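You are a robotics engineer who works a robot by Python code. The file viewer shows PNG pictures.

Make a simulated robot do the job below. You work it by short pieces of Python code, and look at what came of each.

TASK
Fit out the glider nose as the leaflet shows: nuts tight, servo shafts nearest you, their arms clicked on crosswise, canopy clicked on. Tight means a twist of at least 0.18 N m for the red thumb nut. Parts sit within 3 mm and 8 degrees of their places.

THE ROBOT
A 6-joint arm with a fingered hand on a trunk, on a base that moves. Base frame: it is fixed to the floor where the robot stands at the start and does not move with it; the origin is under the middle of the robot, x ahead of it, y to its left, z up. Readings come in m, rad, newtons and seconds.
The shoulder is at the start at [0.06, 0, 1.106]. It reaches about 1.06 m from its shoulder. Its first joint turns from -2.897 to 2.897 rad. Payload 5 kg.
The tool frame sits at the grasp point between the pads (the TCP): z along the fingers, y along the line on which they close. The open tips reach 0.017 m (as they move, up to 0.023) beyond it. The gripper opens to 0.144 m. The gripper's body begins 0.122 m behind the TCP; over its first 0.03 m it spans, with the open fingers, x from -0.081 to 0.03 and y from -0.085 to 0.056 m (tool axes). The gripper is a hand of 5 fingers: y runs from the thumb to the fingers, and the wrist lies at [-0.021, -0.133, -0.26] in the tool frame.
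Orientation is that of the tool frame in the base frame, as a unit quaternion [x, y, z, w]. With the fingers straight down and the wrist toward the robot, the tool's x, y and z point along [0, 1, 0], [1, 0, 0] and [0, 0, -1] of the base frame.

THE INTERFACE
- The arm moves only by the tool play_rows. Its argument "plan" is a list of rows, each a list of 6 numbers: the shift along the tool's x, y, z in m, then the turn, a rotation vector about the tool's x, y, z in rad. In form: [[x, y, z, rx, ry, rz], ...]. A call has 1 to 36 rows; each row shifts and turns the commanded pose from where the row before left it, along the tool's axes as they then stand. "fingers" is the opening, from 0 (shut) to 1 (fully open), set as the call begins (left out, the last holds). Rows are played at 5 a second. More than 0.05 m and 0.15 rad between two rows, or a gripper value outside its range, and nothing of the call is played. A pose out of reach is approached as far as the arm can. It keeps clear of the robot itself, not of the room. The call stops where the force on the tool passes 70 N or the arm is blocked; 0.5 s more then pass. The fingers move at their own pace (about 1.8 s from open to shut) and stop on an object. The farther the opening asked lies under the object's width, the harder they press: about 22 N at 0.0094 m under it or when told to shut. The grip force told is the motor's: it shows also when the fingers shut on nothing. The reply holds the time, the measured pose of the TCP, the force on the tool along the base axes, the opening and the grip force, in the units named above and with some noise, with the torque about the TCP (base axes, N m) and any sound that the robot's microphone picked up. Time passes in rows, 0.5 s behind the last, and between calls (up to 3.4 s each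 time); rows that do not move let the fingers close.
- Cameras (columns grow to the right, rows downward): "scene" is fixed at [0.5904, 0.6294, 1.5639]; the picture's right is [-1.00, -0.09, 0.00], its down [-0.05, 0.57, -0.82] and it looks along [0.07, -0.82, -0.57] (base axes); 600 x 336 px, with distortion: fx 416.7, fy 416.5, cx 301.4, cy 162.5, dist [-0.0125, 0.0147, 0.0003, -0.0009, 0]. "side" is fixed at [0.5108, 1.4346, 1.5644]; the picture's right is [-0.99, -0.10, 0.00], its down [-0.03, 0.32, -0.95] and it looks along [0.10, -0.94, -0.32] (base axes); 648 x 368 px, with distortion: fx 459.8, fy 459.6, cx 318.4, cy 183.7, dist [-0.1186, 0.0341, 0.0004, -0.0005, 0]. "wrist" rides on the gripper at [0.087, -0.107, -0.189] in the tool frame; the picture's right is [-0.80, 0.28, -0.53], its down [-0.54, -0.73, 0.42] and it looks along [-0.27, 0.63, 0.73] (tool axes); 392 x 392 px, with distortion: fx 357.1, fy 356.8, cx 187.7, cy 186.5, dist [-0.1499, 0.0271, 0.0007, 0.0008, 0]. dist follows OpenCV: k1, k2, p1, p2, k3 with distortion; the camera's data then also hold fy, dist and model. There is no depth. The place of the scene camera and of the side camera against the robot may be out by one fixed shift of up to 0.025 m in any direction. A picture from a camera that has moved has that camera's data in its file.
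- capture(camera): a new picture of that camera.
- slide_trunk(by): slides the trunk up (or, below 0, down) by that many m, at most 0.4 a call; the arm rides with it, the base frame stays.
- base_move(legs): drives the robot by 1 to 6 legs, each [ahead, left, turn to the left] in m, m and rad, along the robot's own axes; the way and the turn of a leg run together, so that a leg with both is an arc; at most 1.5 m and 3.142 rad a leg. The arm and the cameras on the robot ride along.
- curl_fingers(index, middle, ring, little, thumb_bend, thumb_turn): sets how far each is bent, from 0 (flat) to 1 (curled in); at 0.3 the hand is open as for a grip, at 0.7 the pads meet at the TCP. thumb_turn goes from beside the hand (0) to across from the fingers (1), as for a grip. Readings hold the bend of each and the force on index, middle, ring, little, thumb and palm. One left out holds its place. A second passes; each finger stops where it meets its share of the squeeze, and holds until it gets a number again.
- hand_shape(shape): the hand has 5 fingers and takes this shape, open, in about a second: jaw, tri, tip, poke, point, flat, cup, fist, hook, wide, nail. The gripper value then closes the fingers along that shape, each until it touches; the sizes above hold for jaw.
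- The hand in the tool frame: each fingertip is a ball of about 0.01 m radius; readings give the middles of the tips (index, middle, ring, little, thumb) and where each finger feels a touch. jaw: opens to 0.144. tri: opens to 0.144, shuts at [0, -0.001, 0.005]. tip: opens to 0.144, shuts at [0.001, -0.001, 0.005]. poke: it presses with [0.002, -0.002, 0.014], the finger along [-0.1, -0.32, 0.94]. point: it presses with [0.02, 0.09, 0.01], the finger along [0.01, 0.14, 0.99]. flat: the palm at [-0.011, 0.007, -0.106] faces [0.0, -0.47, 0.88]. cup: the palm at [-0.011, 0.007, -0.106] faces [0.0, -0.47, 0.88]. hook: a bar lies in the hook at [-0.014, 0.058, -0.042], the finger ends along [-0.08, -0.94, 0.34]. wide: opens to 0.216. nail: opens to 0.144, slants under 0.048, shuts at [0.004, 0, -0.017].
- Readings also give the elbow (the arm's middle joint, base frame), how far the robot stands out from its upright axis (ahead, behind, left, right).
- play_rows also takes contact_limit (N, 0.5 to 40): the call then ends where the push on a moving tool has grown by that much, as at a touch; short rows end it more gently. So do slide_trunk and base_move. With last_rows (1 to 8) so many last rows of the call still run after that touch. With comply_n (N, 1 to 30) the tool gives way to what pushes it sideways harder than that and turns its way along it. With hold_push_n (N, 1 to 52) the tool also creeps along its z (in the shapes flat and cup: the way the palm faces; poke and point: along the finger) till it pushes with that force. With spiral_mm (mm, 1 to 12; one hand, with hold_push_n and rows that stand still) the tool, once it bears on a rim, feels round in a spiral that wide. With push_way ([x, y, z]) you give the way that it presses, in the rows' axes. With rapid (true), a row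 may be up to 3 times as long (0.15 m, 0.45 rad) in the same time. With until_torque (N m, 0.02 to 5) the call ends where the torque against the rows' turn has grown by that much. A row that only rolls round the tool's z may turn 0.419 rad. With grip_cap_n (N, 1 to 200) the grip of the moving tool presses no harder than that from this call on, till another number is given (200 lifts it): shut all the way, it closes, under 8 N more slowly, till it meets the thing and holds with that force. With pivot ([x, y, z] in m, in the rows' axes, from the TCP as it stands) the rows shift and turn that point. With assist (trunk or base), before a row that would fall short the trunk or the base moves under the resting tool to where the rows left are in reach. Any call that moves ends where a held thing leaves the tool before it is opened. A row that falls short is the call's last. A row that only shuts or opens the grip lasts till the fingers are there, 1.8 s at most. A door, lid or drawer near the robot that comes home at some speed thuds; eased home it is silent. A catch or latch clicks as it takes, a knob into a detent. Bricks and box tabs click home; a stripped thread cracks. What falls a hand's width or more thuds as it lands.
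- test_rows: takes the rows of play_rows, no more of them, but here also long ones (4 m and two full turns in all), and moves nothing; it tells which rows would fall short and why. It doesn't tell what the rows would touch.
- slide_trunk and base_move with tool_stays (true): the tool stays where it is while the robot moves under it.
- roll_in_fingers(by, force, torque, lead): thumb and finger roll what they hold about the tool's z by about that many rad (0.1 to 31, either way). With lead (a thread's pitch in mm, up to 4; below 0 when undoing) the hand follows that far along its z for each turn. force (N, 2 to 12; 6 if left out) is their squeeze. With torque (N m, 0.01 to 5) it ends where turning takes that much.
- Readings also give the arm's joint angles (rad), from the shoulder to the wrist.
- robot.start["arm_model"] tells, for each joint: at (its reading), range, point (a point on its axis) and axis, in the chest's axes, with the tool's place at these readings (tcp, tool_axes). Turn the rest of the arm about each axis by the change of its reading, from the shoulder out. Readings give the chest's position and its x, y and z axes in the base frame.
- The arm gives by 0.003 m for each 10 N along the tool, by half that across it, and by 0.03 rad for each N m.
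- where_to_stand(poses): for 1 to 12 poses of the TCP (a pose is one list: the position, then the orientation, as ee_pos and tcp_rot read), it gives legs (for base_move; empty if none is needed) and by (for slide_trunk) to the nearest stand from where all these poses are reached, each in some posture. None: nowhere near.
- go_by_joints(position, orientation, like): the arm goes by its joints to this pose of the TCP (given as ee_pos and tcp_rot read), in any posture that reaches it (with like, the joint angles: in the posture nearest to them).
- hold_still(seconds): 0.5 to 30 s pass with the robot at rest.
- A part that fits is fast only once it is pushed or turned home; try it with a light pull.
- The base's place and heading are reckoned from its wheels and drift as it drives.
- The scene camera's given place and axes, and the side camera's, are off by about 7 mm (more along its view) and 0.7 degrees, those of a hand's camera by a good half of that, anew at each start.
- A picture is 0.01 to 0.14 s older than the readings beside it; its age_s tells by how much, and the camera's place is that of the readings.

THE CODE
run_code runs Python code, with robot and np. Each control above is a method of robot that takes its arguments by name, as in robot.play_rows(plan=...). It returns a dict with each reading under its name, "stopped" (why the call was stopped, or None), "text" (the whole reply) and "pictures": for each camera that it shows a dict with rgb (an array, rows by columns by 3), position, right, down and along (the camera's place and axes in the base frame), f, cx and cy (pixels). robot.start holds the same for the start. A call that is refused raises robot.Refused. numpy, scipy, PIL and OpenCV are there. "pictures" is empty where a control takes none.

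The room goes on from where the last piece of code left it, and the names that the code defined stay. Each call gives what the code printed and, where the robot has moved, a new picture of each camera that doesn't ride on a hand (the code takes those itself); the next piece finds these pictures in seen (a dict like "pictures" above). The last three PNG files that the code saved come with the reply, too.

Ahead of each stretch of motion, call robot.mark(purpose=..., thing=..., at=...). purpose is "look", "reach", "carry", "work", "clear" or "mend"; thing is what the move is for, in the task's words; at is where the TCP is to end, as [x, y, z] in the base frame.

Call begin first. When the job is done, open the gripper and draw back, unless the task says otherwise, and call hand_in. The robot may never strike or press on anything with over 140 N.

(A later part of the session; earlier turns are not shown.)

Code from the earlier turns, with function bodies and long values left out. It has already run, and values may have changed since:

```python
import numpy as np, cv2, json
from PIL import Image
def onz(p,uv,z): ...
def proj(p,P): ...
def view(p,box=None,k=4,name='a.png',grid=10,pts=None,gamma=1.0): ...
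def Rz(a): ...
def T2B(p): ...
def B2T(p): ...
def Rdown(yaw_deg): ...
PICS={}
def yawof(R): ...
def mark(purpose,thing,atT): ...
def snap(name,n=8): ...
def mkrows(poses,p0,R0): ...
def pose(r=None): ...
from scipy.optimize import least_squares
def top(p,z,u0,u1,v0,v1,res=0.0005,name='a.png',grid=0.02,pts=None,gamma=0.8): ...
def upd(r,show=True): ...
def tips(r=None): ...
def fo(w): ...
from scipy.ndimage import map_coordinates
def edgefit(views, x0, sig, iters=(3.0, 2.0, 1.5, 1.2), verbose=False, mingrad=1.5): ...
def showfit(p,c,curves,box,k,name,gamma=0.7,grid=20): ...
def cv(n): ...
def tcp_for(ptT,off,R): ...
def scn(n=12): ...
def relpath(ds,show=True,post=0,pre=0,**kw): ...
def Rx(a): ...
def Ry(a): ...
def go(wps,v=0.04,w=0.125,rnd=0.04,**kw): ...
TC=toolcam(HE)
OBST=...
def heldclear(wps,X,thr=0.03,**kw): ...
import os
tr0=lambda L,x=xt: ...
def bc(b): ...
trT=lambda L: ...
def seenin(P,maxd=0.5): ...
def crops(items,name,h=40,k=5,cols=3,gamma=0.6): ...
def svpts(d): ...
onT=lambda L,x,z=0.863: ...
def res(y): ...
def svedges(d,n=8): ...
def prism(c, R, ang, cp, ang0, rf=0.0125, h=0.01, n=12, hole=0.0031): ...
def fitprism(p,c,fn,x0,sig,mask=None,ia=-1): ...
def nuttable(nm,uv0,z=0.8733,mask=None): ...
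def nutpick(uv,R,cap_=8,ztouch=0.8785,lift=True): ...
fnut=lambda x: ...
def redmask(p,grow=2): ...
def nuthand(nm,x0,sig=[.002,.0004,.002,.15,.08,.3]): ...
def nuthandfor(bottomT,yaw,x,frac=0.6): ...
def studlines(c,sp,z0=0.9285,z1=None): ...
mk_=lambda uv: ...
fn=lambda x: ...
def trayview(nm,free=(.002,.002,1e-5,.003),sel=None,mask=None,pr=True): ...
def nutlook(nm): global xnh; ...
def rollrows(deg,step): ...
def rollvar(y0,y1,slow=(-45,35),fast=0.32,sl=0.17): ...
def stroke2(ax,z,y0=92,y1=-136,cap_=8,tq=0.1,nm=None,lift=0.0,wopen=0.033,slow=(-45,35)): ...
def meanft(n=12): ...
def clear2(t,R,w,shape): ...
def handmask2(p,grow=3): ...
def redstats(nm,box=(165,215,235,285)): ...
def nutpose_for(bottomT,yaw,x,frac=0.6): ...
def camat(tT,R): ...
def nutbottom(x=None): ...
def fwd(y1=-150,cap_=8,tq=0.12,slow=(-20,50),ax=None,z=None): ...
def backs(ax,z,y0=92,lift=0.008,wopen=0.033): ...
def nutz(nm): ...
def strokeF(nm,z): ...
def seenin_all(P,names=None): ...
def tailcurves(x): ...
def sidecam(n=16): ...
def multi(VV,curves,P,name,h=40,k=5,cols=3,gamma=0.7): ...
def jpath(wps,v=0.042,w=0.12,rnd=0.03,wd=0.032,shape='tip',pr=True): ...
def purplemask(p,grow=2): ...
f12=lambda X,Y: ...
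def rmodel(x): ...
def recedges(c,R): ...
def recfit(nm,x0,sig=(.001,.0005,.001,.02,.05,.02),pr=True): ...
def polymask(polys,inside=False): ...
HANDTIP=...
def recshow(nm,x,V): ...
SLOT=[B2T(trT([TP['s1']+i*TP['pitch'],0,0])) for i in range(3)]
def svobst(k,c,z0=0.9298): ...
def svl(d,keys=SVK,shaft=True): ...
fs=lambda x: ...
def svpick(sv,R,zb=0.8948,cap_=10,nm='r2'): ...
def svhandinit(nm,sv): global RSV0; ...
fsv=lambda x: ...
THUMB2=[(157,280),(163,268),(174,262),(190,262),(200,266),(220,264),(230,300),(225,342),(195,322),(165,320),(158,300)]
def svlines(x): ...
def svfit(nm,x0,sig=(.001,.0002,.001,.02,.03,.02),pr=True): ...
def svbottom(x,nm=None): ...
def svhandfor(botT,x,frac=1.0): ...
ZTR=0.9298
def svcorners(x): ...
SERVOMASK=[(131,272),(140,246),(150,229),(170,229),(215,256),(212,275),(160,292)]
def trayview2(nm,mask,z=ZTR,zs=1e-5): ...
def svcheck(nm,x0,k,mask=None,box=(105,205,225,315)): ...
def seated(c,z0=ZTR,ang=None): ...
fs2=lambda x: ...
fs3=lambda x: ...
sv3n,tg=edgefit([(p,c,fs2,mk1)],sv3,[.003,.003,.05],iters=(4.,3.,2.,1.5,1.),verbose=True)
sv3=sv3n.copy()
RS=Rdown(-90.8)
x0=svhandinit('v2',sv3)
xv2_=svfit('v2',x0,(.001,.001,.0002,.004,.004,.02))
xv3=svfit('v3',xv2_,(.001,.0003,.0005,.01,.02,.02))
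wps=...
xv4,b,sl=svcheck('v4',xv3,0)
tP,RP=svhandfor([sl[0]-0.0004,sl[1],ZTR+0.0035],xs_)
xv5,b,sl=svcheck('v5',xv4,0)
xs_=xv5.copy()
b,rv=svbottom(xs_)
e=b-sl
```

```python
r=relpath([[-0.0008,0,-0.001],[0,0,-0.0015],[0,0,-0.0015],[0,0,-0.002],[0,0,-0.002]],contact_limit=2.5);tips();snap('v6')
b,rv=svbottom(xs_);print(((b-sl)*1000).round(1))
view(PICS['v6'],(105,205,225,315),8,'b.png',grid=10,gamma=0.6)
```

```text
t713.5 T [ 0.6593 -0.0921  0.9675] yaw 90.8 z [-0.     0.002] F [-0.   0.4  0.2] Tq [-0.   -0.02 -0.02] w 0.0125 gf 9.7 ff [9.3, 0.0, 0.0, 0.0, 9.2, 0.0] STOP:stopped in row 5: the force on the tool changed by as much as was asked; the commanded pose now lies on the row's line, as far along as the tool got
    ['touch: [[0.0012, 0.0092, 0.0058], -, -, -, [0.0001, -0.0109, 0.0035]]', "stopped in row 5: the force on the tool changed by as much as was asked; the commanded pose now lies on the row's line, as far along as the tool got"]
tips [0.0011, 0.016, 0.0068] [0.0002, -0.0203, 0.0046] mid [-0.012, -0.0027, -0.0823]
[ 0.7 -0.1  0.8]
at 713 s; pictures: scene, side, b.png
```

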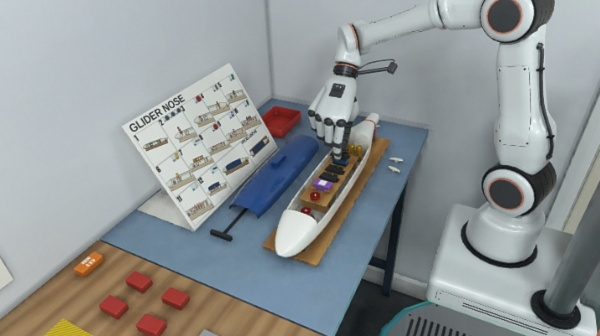

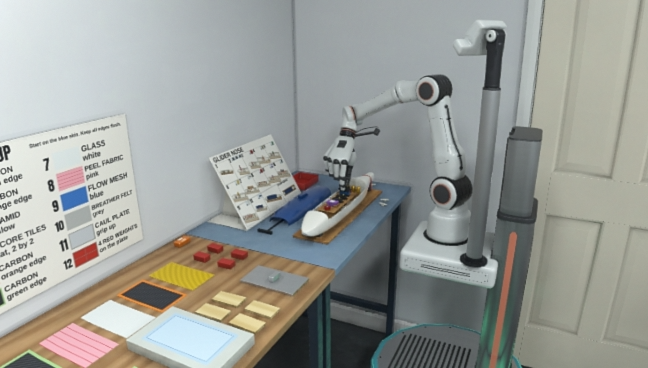

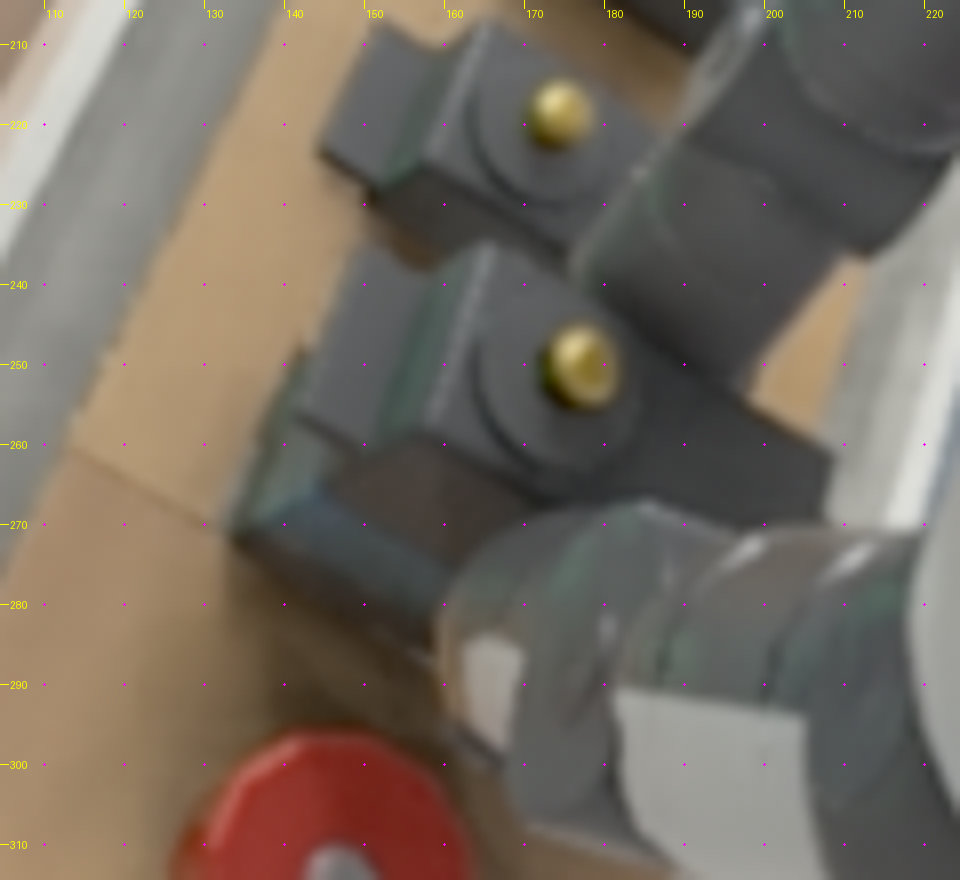

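```python
xv6,b,sl6=svcheck('v6',xv5,0,box=(118,235,178,300))
view(PICS['v6'],(120,235,175,300),16,'b.png',grid=10,gamma=0.5)
```

```text
fit [ 0.0021 -0.0018  0.004   0.0256 -0.0073  0.0134] sd [0.0001 0.0002 0.0003 0.0048 0.0051 0.0057] n 53 med px 0.17140368589396004
bottom [ 0.6569 -0.0946  0.9307] rot [-0.02   0.008  0.016] slot [ 0.6573 -0.0933  0.9298] off mm [-0.4 -1.3  0.9]
at 713 s; pictures: a.png, b.png
```

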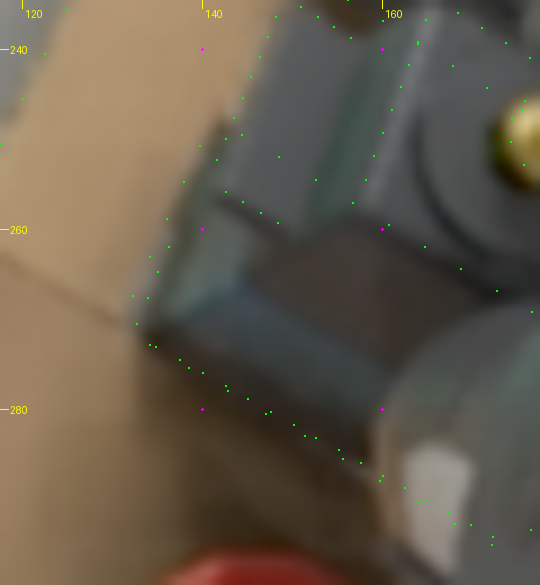

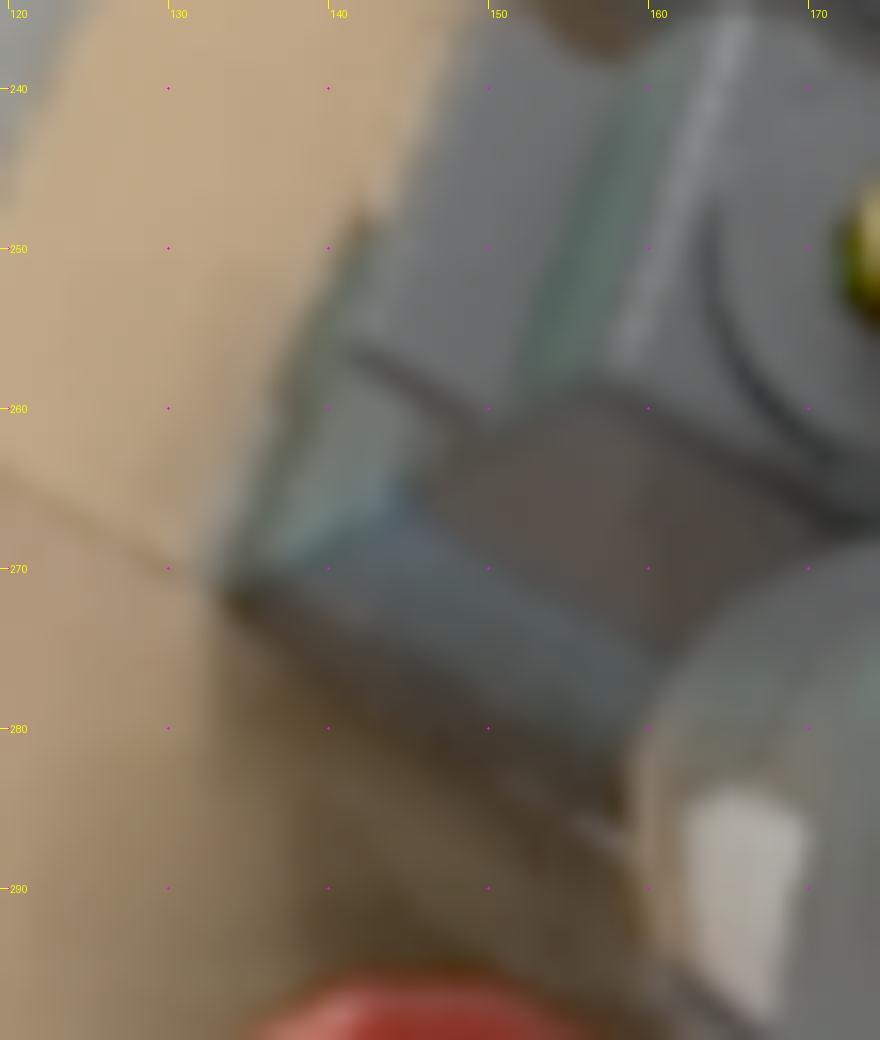

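```python
p0,R0=pose();pT=B2T(p0);Rn=Rz(-0.015)@R0;q=pT+[0,0.0011,0.0003]
ps=[(T2B(q),Rn)]*2+[(T2B(q-[0,0,z]),Rn) for z in (0.0015,0.003,0.005,0.007)]
r=upd(robot.play_rows(plan=mkrows(ps,p0,R0),contact_limit=2.5));tips();snap('v7')
b,rv=svbottom(xv6);print(((b-sl6)*1000).round(1))
view(PICS['v7'],(105,205,225,315),8,'b.png',grid=10,gamma=0.6)
```

```text
t715.0 T [ 0.6589 -0.0901  0.9594] yaw 90.0 z [0.004 0.007] F [-0.7 -0.5  0.4] Tq [-0.03 -0.   -0.04] w 0.0125 gf 10.1 ff [9.0, 0.1, 0.1, 0.1, 9.6, 0.1] 
    ['touch: [[0.0005, 0.0087, 0.0061], -, -, -, [-0.0004, -0.0112, 0.0047]]']
tips [0.0011, 0.016, 0.0068] [0.0002, -0.0203, 0.0046] mid [-0.012, -0.0027, -0.0823]
[-0.6  0.9 -7.3]
at 715 s; pictures: scene, side, b.png
```

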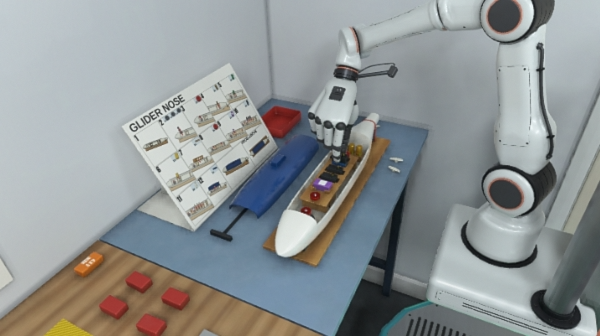

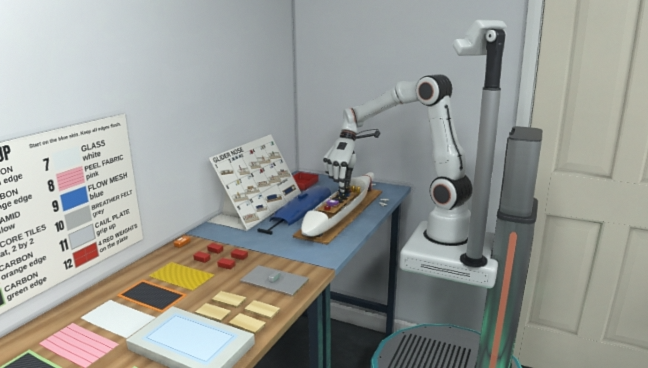

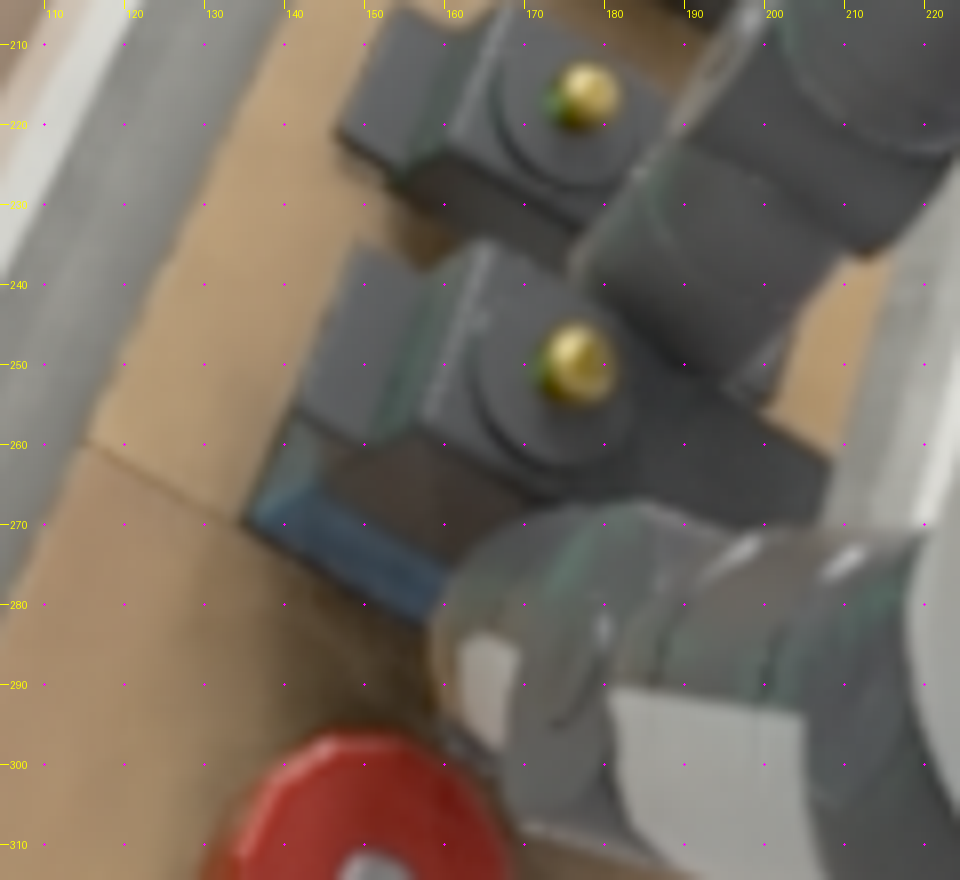

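```python
r=relpath([[0.0003,-0.0004,-0.0017],[0,0,-0.0017],[0,0,-0.0017]],contact_limit=2.5);tips()
pT=B2T(pose()[0]);mark('clear','servo',pT+[0,0,0.02])
r=relpath([[0,0,0.0],[0,0,0.001],[0,0,0.005],[0,0,0.012]],fingers=fo(0.022));p=snap('v8')
showfit(p,cv('v8'),seated(sl6)+seated(sl6+[0,0.0379,0])+seated(sl6+[0,0.0758,0]),(105,165,225,305),8,'a.png',gamma=0.65)
S=scn();crops([(S,[0.62,-0.12,0.91])],'b.png',h=50,k=10,cols=1,gamma=0.8)
```

```text
t716.1 T [ 0.6592 -0.0901  0.9538] yaw 90.0 z [0.005 0.005] F [-1.4 -0.3 -0.1] Tq [-0.03 -0.02  0.01] w 0.0125 gf 10.2 ff [8.9, 0.1, 0.1, 0.2, 9.6, 0.1] 
    ['touch: [[0.0016, 0.0082, 0.0059], -, -, -, [0.0009, -0.0111, 0.0049]]']
tips [0.0011, 0.016, 0.0068] [0.0008, -0.0202, 0.0042] mid [-0.012, -0.0027, -0.0823]
t718.2 T [ 0.6594 -0.0908  0.9718] yaw 89.9 z [0.006 0.006] F [ 0.4 -0.1  0.4] Tq [-0.01  0.01  0.  ] w 0.0239 gf 0.1 ff [0.1, 0.0, 0.1, 0.0, 0.0, 0.1]
at 718 s; pictures: scene, side, a.png, b.png
```

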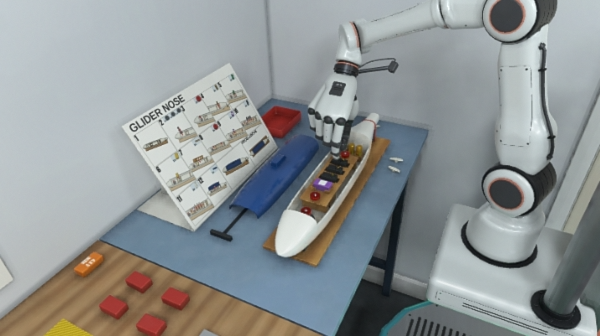

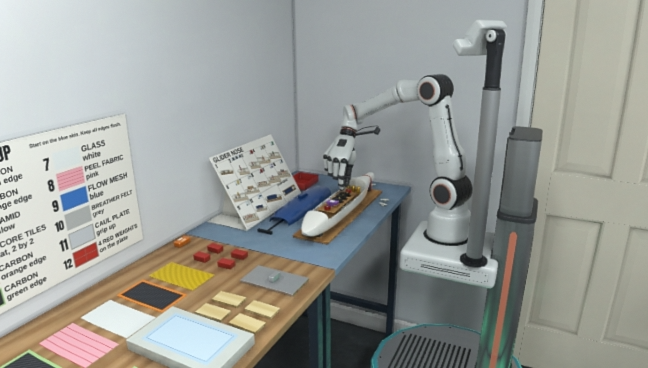

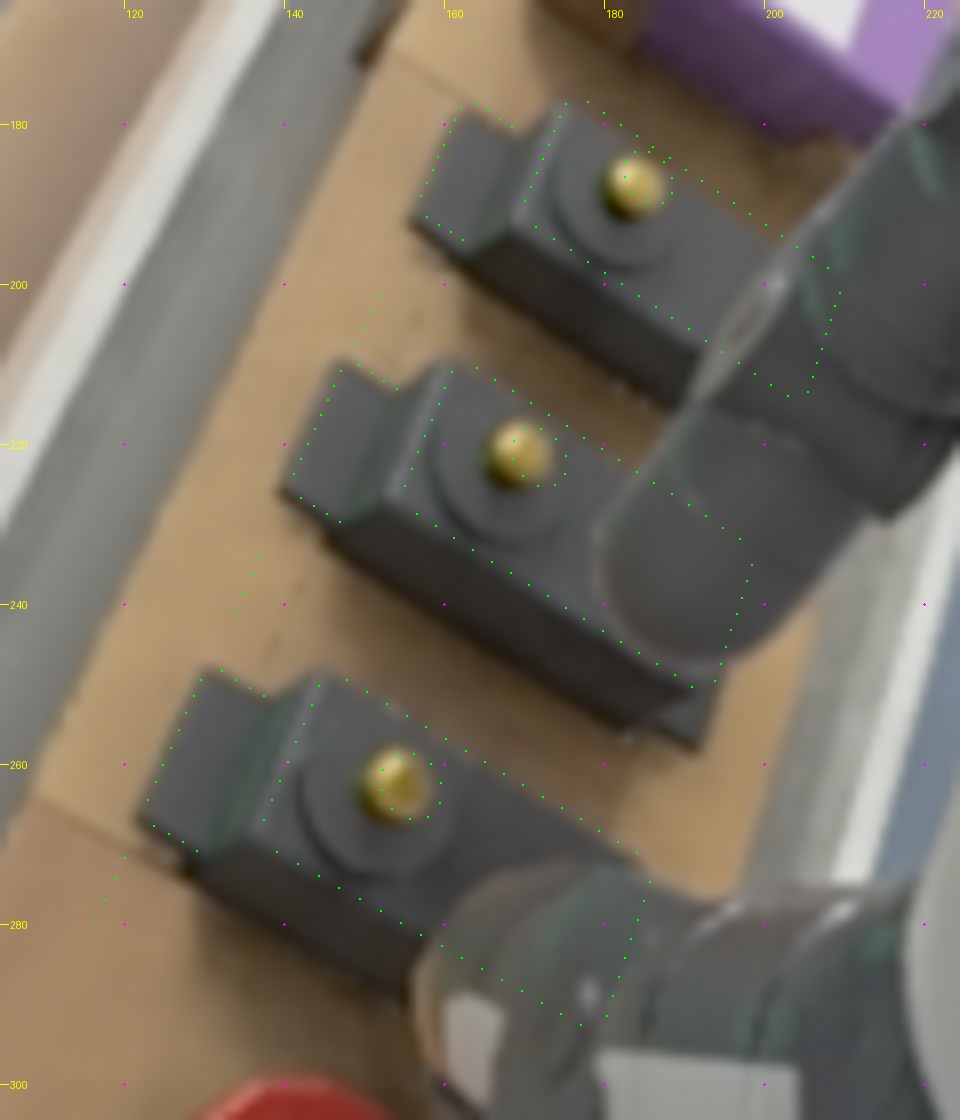

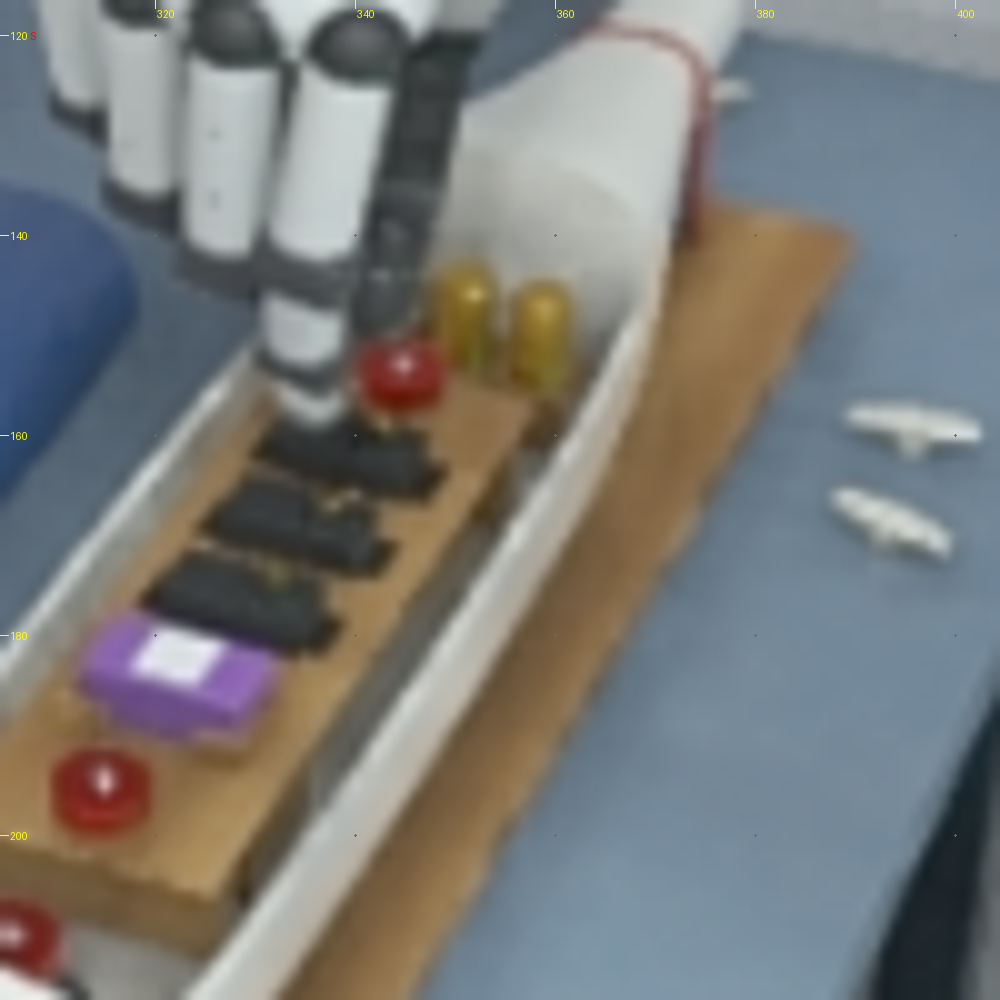

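```python
svobst(0,SLOT[0])
for n in ('l1','o12','p10','p13','q0','o11'):
    pass
view(PICS['l1'],(0,110,110,230),9,'a.png',grid=None,gamma=1.0)
S=scn(24);view(S,(160,165,240,230),12,'b.png',grid=None,gamma=1.2)
```

```text
at 718 s; pictures: a.png, b.png
```

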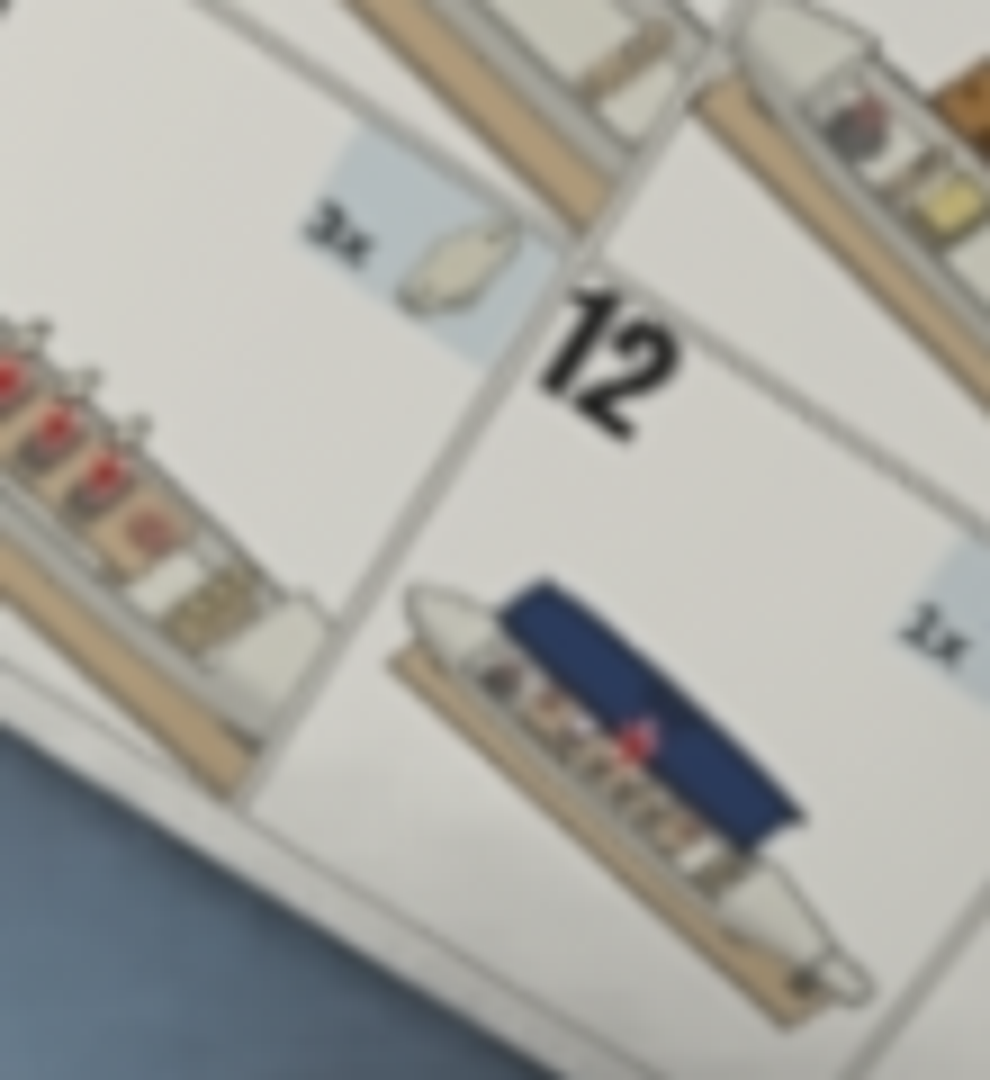

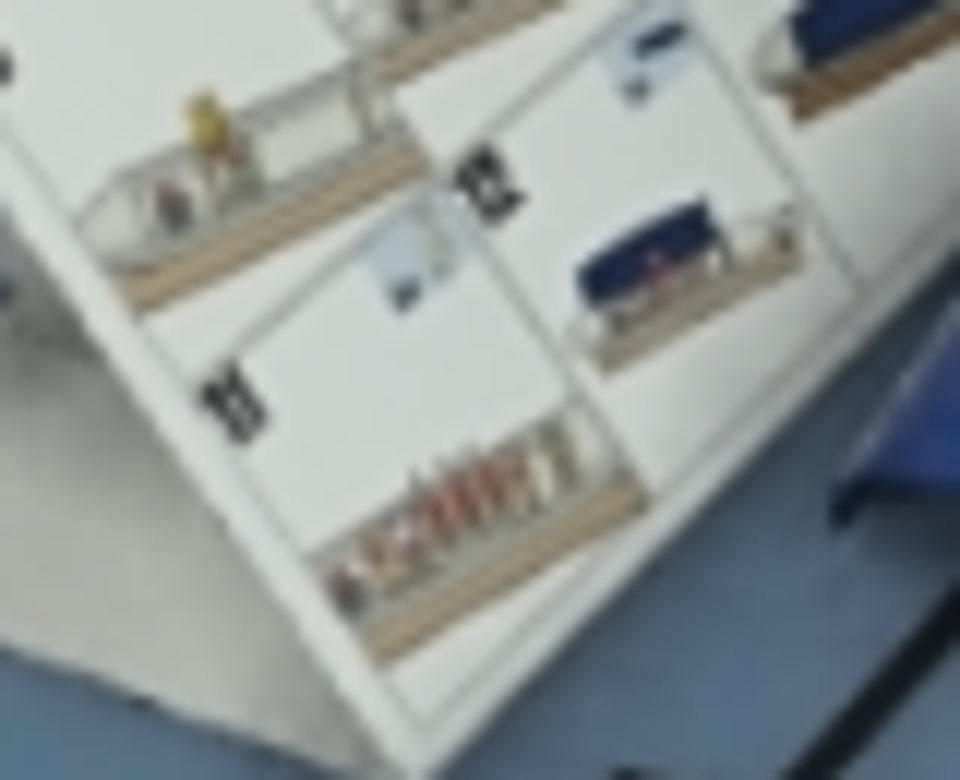

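```python
for P in ([0.661,-0.426,0.872],[0.533,-0.215,0.872],[0.535,-0.265,0.872]):
    print([o for o in seenin_all(P) if o[3]<0.5])
crops([(n,[0.661,-0.426,0.872]) for n in ('q1','q2','q3','q4','j10','j7')],'a.png',h=30,k=7,cols=3,gamma=0.9)
top(S,0.873,0.49,0.59,-0.30,-0.18,res=0.00015,name='b.png',grid=0.01)
```

```text
[('c1', 247, 223, 0.39), ('c2', 250, 223, 0.38), ('c3x', 246, 306, 0.45), ('j1', 46, 17, 0.36), ('j2', 47, 15, 0.36), ('j3', 46, 16, 0.36), ('j4', 45, 15, 0.36), ('j5', 47, 15, 0.36), ('j6', 45, 17, 0.36), ('j7', 49, 21, 0.37), ('j8o', 211, 74, 0.47), ('j8', 209, 79, 0.47), ('j9', 17, 15, 0.34), ('j10', 12, 47, 0.37), ('q1', 153, 198, 0.3), ('q2', 189, 187, 0.28), ('q3', 190, 185, 0.28), ('q4', 159, 194, 0.3)]
[('c3x', 50, 328, 0.31), ('d3', 147, 372, 0.32), ('d4', 153, 370, 0.32), ('d5', 164, 370, 0.32), ('d6', 122, 364, 0.35), ('j1', 207, 174, 0.4), ('j2', 207, 173, 0.4), ('j3', 207, 174, 0.4), ('j4', 206, 173, 0.4), ('j5', 207, 173, 0.4), ('j6', 206, 174, 0.4), ('j7', 208, 177, 0.4), ('j8o', 262, 254, 0.38), ('j8', 261, 259, 0.38), ('j9', 196, 166, 0.39), ('j10', 181, 185, 0.42), ('o8', 339, 136, 0.47), ('o9', 327, 128, 0.47), ('o10', 332, 122, 0.46), ('o11', 331, 310, 0.48), ('o12', 332, 309, 0.48), ('p7', 89, 17, 0.4), ('p9', 89, 18, 0.41), ('p12', 353, 297, 0.46)]
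[('c1', 62, 244, 0.27), ('c2', 61, 243, 0.25), ('c3x', 98, 350, 0.32), ('d3', 170, 341, 0.37), ('d4', 175, 339, 0.37), ('d5', 185, 338, 0.37), ('d6', 146, 336, 0.4), ('j1', 189, 135, 0.41), ('j2', 189, 135, 0.41), ('j3', 189, 135, 0.41), ('j4', 188, 134, 0.41), ('j5', 189, 134, 0.41), ('j6', 188, 135, 0.41), ('j7', 190, 139, 0.41), ('j8o', 267, 216, 0.41), ('j8', 265, 221, 0.41), ('j9', 175, 128, 0.4), ('j10', 161, 149, 0.43), ('o10', 331, 100, 0.49), ('p12', 366, 282, 0.49)]
at 718 s; pictures: a.png, b.png
```

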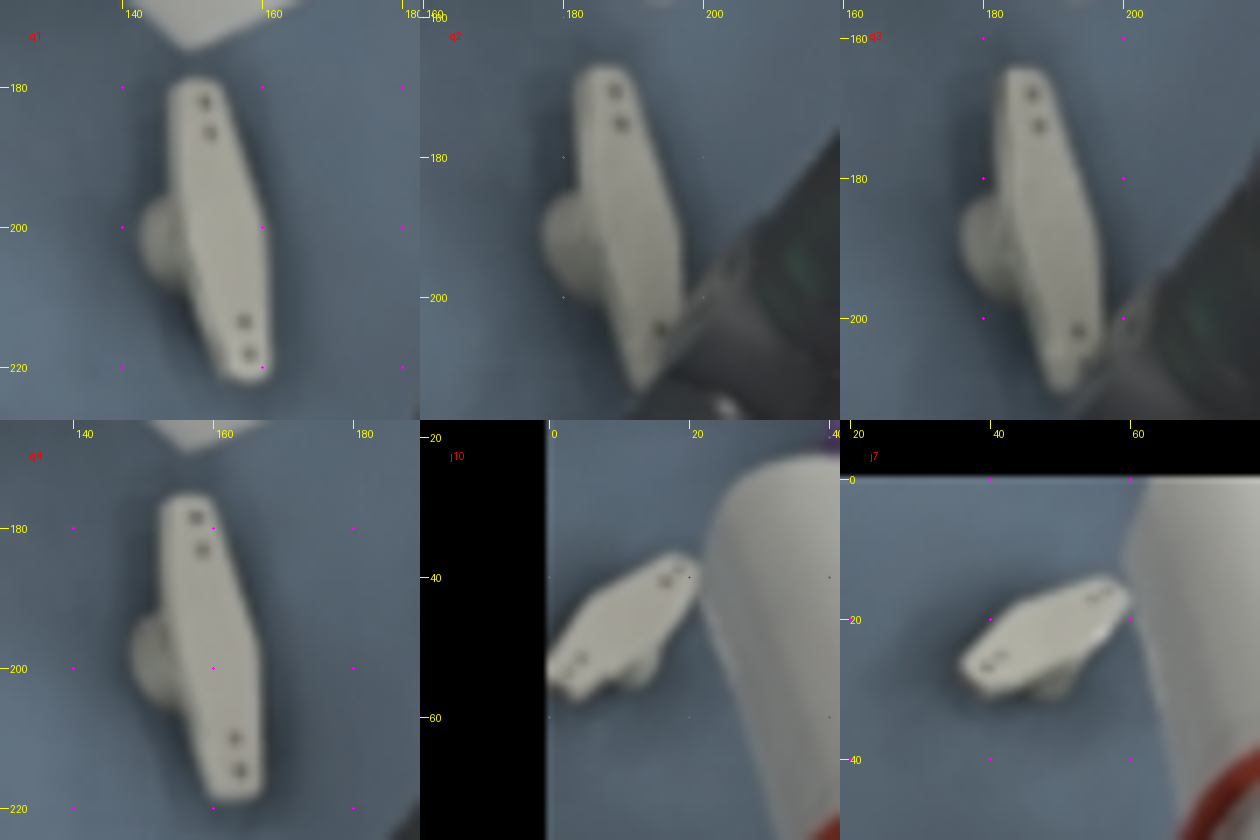

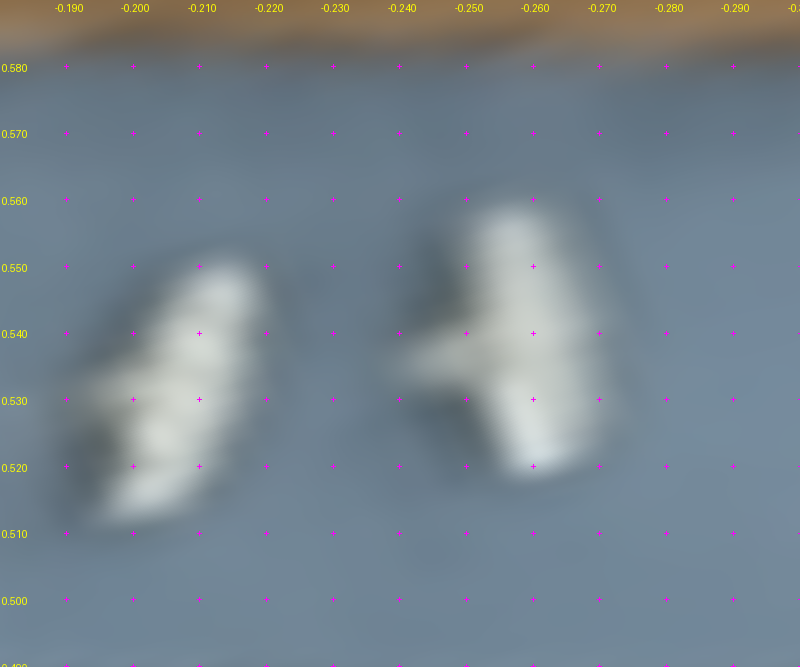

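```python
crops([(n,[0.535,-0.258,0.872]) for n in ('c1','c2','c3x','j10')]+[(n,[0.531,-0.208,0.872]) for n in ('c3x','j10','d3','r1')],'b.png',h=36,k=5,cols=4,gamma=0.9)
def darkspot(p,uv,r=1.6):
    g=p['rgbf'].mean(2);uv=np.array(uv,float)
    for _ in range(4):
        s=np.arange(-r,r+.01,.2);X,Y=np.meshgrid(s,s);m=X**2+Y**2<=r*r
        v=map_coordinates(g,[uv[1]+Y,uv[0]+X],order=3);wt=np.clip(np.percentile(v[m],70)-v,0,None)*m;uv=uv+[(wt*X).sum()/wt.sum(),(wt*Y).sum()/wt.sum()]
    return uv
H1=[darkspot(PICS['q1'],q) for q in [(151.7,182),(152.5,186.5),(157.4,213.4),(158.1,218)]];print(H1)
# arm: u,v,ang, H top, t plate, half length, half width mid, half width end, hub radius, hole1, hole2
AD=np.array([0.0105,0.003,0.019,0.0057,0.003,0.0055,0.016,0.012])
def armoutline(d,z,n=6):
    H,t,L,wm,we,rh,h1,h2=d;ln=lambda A,B,n=n:np.c_[np.linspace(A,B,n+2)[1:-1],np.full(n,z)];E={}
    for sx in(-1,1):
        for sy in(-1,1): E[sx,sy]=ln([sx*0.002,sy*(wm-(wm-we)*0.002/L)],[sx*(L-0.001),sy*(we+(wm-we)*0.001/L)],8)
        E[sx,0]=ln([sx*L,-we*0.7],[sx*L,we*0.7],3)
    return E
def armlines(d,cl):
    # cl: camera position in the arm frame (origin: hub bottom centre)
    H,t,L,wm,we,rh,h1,h2=d;T_=armoutline(d,H);B_b=armoutline(d,H-t);out=[]
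    for k in T_:
        near=(k[1]*cl[1]>0.01 if k[1] else k[0]*cl[0]>L)
        if k[1] and near: out.append(B_b[k][np.abs(B_b[k][:,0])>rh*1.3+abs(cl[0]/cl[2])*0.004] if True else None)
        elif near: out.append(B_b[k])
        else: out.append(T_[k])
    a=np.arctan2(cl[1],cl[0]);aa=a+np.linspace(-1.0,1.0,9);out.append(np.c_[rh*np.cos(aa),rh*np.sin(aa),0*aa])
    return [o for o in out if len(o)>1]
def armholes(d): return np.array([[d[6],0,d[0]],[d[7],0,d[0]],[-d[7],0,d[0]],[-d[6],0,d[0]]])
a3=np.array([0.661,-0.426,np.radians(42)])
def armview(nm,x0,d0,off=None):
    c=cv(nm);cl=(B2T(c['position'])-[x0[0],x0[1],0.863])@Rz(x0[2]);n0=[len(o) for o in armlines(d0,cl)]
    return c,cl
c=cv('q1');cl=armview('q1',a3,AD)[1];print(cl)
s=least_squares(lambda x:(proj(c,onT(armholes(np.r_[AD[:6],x[3:]]),x[:3]))-H1).ravel(),np.r_[a3,AD[6:]],x_scale=[.001,.001,.01,.001,.001]);print(s.x,s.fun.round(2))
a3=s.x[:3];AD[6:]=s.x[3:]
showfit(PICS['q1'],c,[onT(L,a3) for L in armlines(AD,cl)]+[onT(armholes(AD),a3)],(130,170,180,230),16,'a.png',gamma=0.9)
```

```text
[array([151.8446, 182.1493]), array([152.601 , 186.5163]), array([157.4456, 213.4946]), array([158.186, 218.079])]
[-0.0556  0.2022  0.2294]
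[ 0.6595 -0.4273  0.6989  0.0157  0.0118] [-0.   -0.01  0.01  0.01 -0.04  0.02  0.03 -0.01]
at 718 s; pictures: b.png, a.png
```

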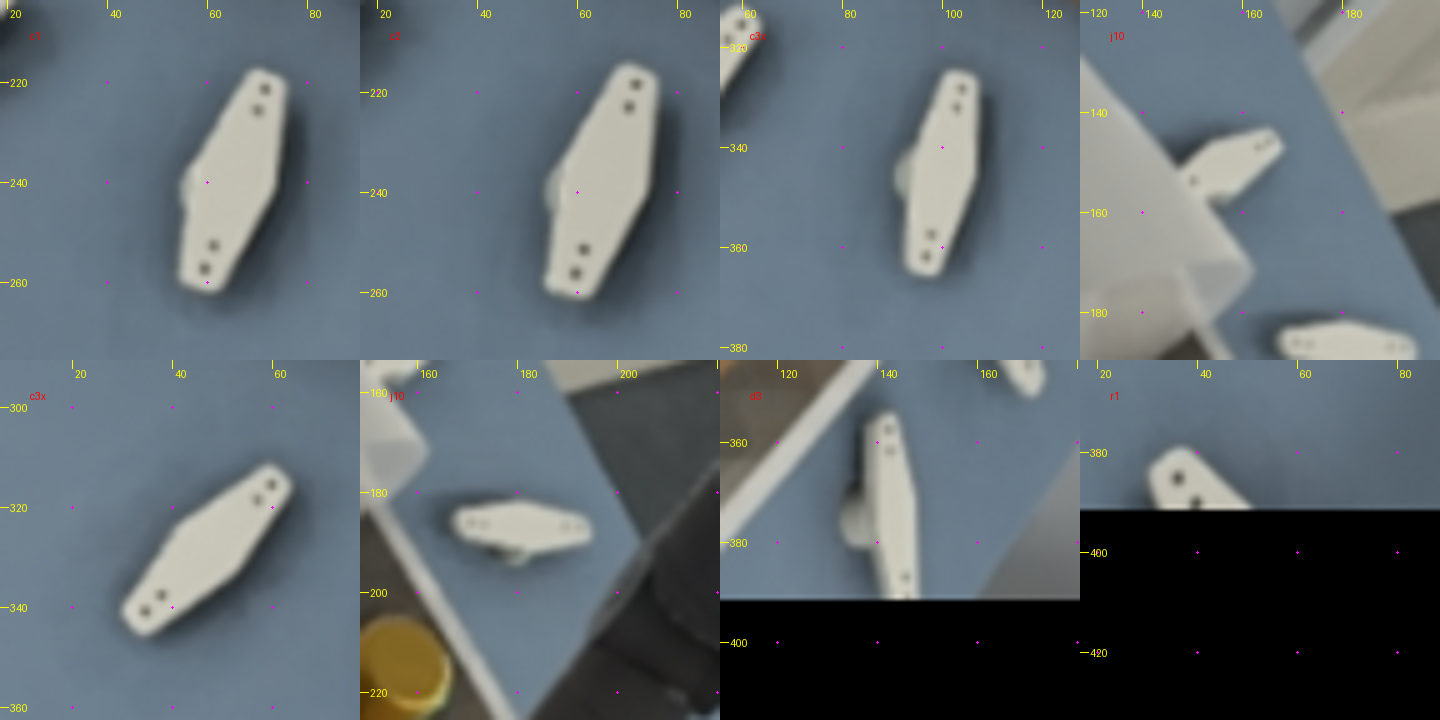

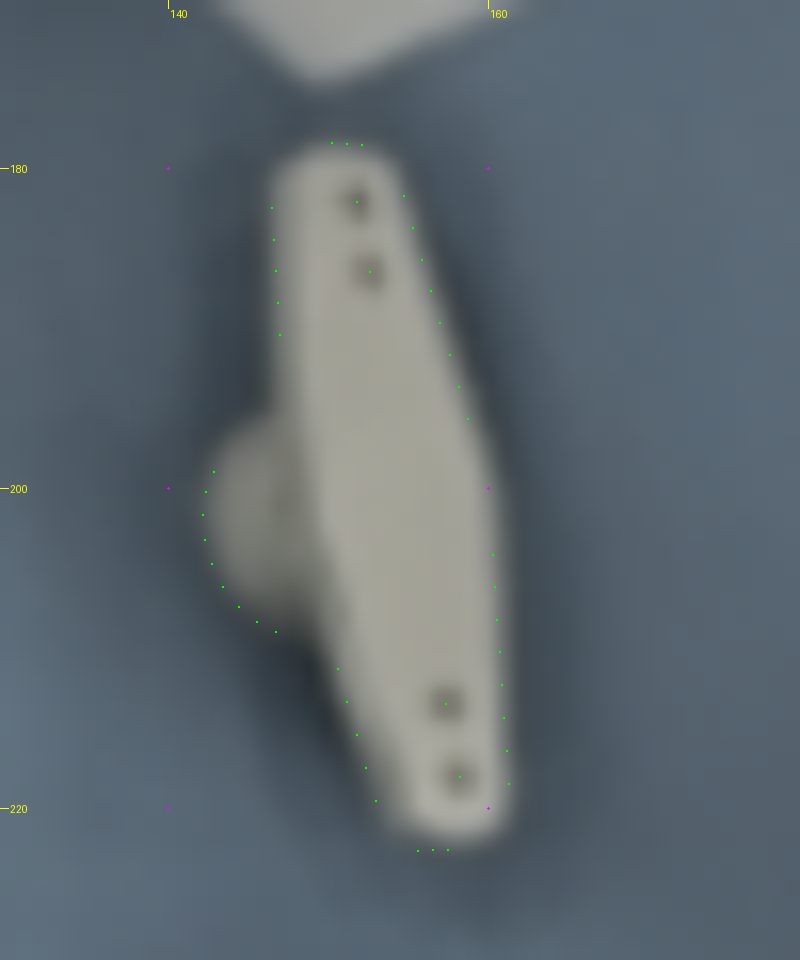

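```python
HO={'q1':[(151.7,182),(152.5,186.5),(157.4,213.4),(158.1,218)],'q4':[(157.5,178.4),(158.4,183),(163,210),(163.7,214.5)],
    'c1':[(71.6,221.2),(70.1,225.5),(61.2,252.6),(59.5,257.2)],'c2':[(71.8,218.2),(70.3,222.8),(61.2,251.4),(59.6,256.2)],'c3xB':[(104,328.2),(103,332),(98,357.4),(96.9,361.8)],
    'c3xA':[(59.9,315.4),(57,318.4),(37.9,337.4),(34.6,340.7)]}
OB={}
for k,v in HO.items():
    nm=k.rstrip('AB') if k.startswith('c3x') else k;p=PICS[nm];c=cv(nm);h=np.array([darkspot(p,q) for q in v])
    P=np.array([B2T(onz(c,q,0.8735)) for q in h]);d=P[0]-P[3];x=np.r_[P.mean(0)[:2],np.arctan2(d[1],d[0])]
    OB[k]=(p,c,h,x);print(k,x,np.degrees(x[2]),np.linalg.norm(d).round(4),np.linalg.norm(P[1]-P[2]).round(4))
keys=list(OB)
def posefrom(k,H):
    p,c,h,x=OB[k];P=np.array([B2T(onz(c,q,0.863+H)) for q in h]);d=P[0]-P[3];return np.r_[P.mean(0)[:2],np.arctan2(d[1],d[0])]
V=[]
for k in keys:
    p,c,h,x=OB[k];cl=(B2T(c['position'])-[x[0],x[1],0.863])@Rz(x[2]);print(k,cl.round(3))
    sel=[np.abs(o[:,0]).size for o in armlines(AD,cl)]
    def m(y,k=k,cl=cl):
        d=np.r_[y,AD[6:]];x=posefrom(k,d[0]);L0=armlines(AD,cl);T_=armoutline(d,d[0]);B_b=armoutline(d,d[0]-d[1]);out=[]
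        for kk in T_:
            near=(kk[1]*cl[1]>0.01 if kk[1] else kk[0]*cl[0]>0.019)
            out.append((B_b[kk][3:] if kk[1] else B_b[kk]) if near else T_[kk])
        if abs(cl[1])/cl[2]>0.15:
            a=np.sign(cl[1])*np.pi/2;aa=a+np.linspace(-0.5,0.5,9);out.append(np.c_[d[5]*np.cos(aa),d[5]*np.sin(aa),0*aa])
        return [onT(o,x) for o in out]
    V.append((p,c,m,None))
y,tg=edgefit(V,AD[:6],[.002,.001,.001,.001,.001,.001],iters=(2.,1.5,1.2,1.),verbose=True)
ims=[]
for (p,c,m,_),k in zip(V,keys):
    q=OB[k][2].mean(0).round().astype(int);showfit(p,c,m(y),(q[0]-28,q[1]-28,q[0]+28,q[1]+28),8,'t_.png',gamma=0.9);ims.append(np.array(Image.open('t_.png')))
os.remove('t_.png');Image.fromarray(np.vstack([np.hstack(ims[:3]),np.hstack(ims[3:])])).save('a.png')
```

```text
q1 [ 0.6595 -0.4273  0.6975] 39.96412877887277 0.0315 0.0237
q4 [ 0.659  -0.4268  0.6961] 39.88132498189032 0.0316 0.0235
c1 [ 0.5395 -0.2647  0.1906] 10.91911104751031 0.0316 0.0238
c2 [ 0.5403 -0.2652  0.1918] 10.989759873765923 0.0317 0.0238
c3xB [ 0.5402 -0.2639  0.1856] 10.633952087871911 0.0317 0.0239
c3xA [ 0.5322 -0.2122 -0.3214] -18.41518238850241 0.0318 0.024
q1 [-0.061  0.2    0.229]
q4 [-0.067  0.201  0.223]
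c1 [-0.11   0.042  0.278]
c2 [-0.116  0.044  0.253]
c3xB [-0.073  0.119  0.348]
c3xA [-0.098  0.022  0.348]
fit [0.0085 0.0027 0.0187 0.0065 0.003  0.0067] sd [0.0002 0.0001 0.0001 0.0001 0.0001 0.0001] n 236 med px 0.10060605516895525
at 718 s; pictures: a.png
```

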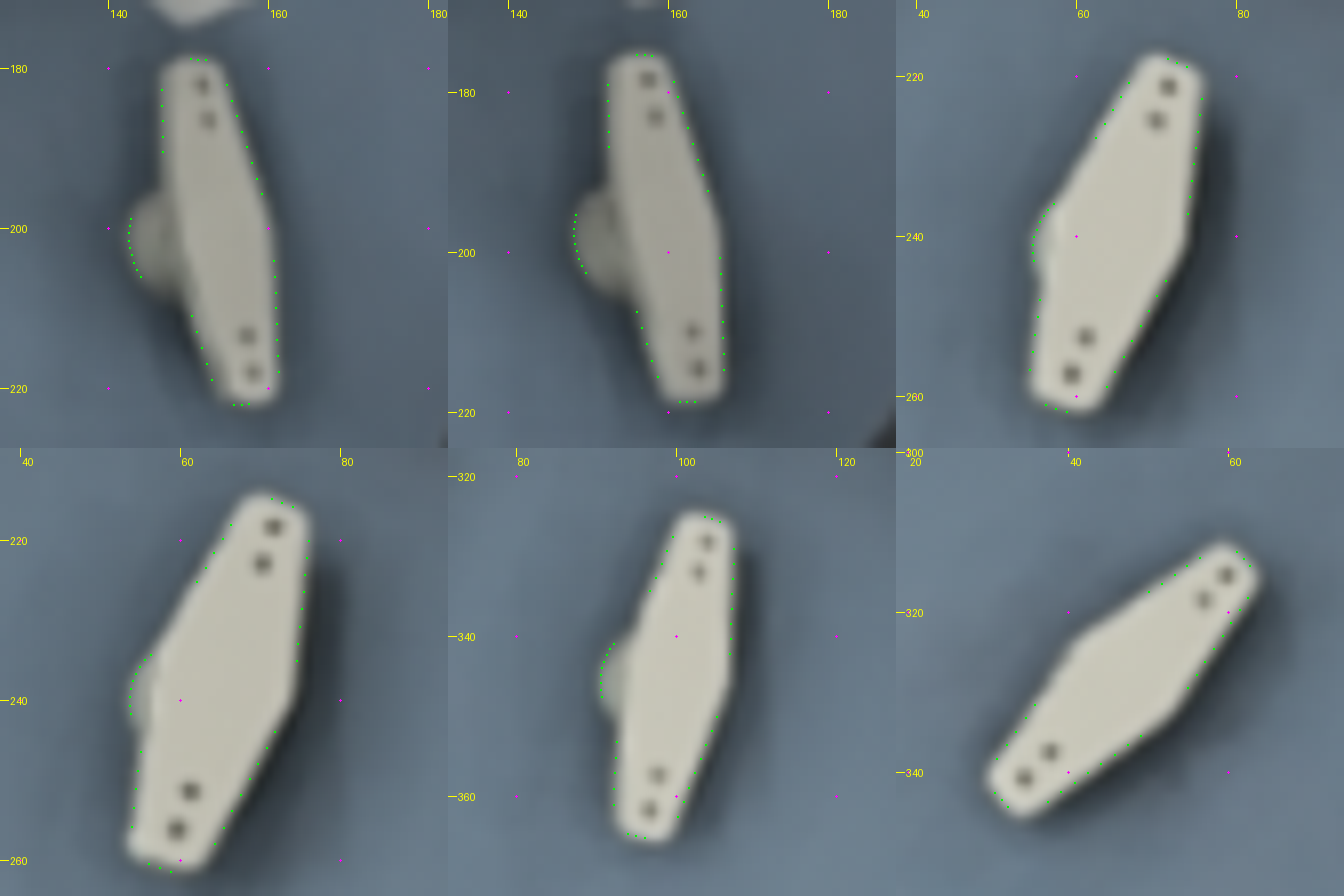

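```python
AD=np.array([0.009,0.0028,0.0187,0.0063,0.003,0.0063,0.016,0.012])
aA=posefrom('c3xA',AD[0]);aB=posefrom('c1',AD[0]);aC=posefrom('q1',AD[0]);print(aA,aB,aC)
for k in ('rec',): pass
OBST.pop('arm3',None)
OBST['band']=(np.array([0.656,-0.343,0.87]),np.array([0.036,0.008,0.035]),0)
def armobst(nm,a): OBST[nm]=(np.array([a[0],a[1],0.858]),np.array([0.019,0.006,0.014]),np.degrees(a[2]))
armobst('armA',aA);armobst('armB',aB);armobst('armC',aC)
def nailtcp(a,R,zb=0.8715): return tcp_for([a[0],a[1],zb],[0.0034,-0.0005,-0.0168],R)
for nm,a,yws,w_ in (('armC',aC,(-62,-50,-38,130),0.022),('armC',aC,(40,-140),0.046),('armA',aA,(-108.4,),0.022),('armB',aB,(-79,),0.022)):
    for yw in yws:
        for ln in (-0.6,-0.45,-0.3,-0.15,0,0.15,0.3,0.45):
            R=Rdown(yw)@Rx(-0.03)@Ry(ln);t=nailtcp(a,R);cl=[o for o in clear2(t,R,w_,'nail') if o[1]!=nm]
            if cl[0][0]>-6: print(nm,yw,ln,cl[:3])
```

```text
[ 0.5326 -0.2124 -0.3214] [ 0.5401 -0.2648  0.1906] [ 0.6607 -0.4281  0.6975]
armC -140 -0.6 [(-4, 'wallR', 'wrist'), (6, 'tail', 'curl'), (18, 'board', 'th1')]
armC -140 -0.45 [(0, 'tail', 'curl'), (13, 'wallR', 'palm'), (17, 'board', 'th1')]
armC -140 -0.3 [(-3, 'tail', 'curlT'), (16, 'board', 'th1'), (22, 'wallR', 'palm')]
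armA -108.4 -0.45 [(4, 'armB', 'idx1'), (6, 'hoodR1', 'th3'), (19, 'slug3', 'th3')]
armA -108.4 -0.3 [(5, 'armB', 'idx1'), (20, 'hoodR1', 'th3'), (24, 'board', 'th1')]
armA -108.4 -0.15 [(6, 'armB', 'idx1'), (25, 'board', 'th1'), (25, 'table', 'curl')]
armA -108.4 0 [(7, 'armB', 'idx1'), (23, 'table', 'curl'), (26, 'board', 'th1')]
armA -108.4 0.15 [(7, 'armB', 'idx1'), (20, 'table', 'curl'), (28, 'board', 'th1')]
armA -108.4 0.3 [(7, 'armB', 'idx1'), (16, 'table', 'curl'), (29, 'board', 'th1')]
armA -108.4 0.45 [(8, 'armB', 'idx1'), (12, 'table', 'curl'), (30, 'board', 'th1')]
armB -79 -0.3 [(-5, 'armA', 'th1'), (16, 'hoodR1', 'palm'), (26, 'board', 'idx2')]
armB -79 -0.15 [(-5, 'armA', 'th1'), (25, 'table', 'curl'), (29, 'board', 'idx1')]
armB -79 0 [(-5, 'armA', 'th1'), (23, 'table', 'curl'), (30, 'board', 'idx1')]
armB -79 0.15 [(-5, 'armA', 'th1'), (20, 'table', 'curl'), (32, 'board', 'idx1')]
armB -79 0.3 [(-5, 'armA', 'th1'), (16, 'table', 'curl'), (33, 'board', 'idx1')]
at 718 s; pictures: none, as the robot has not moved
```

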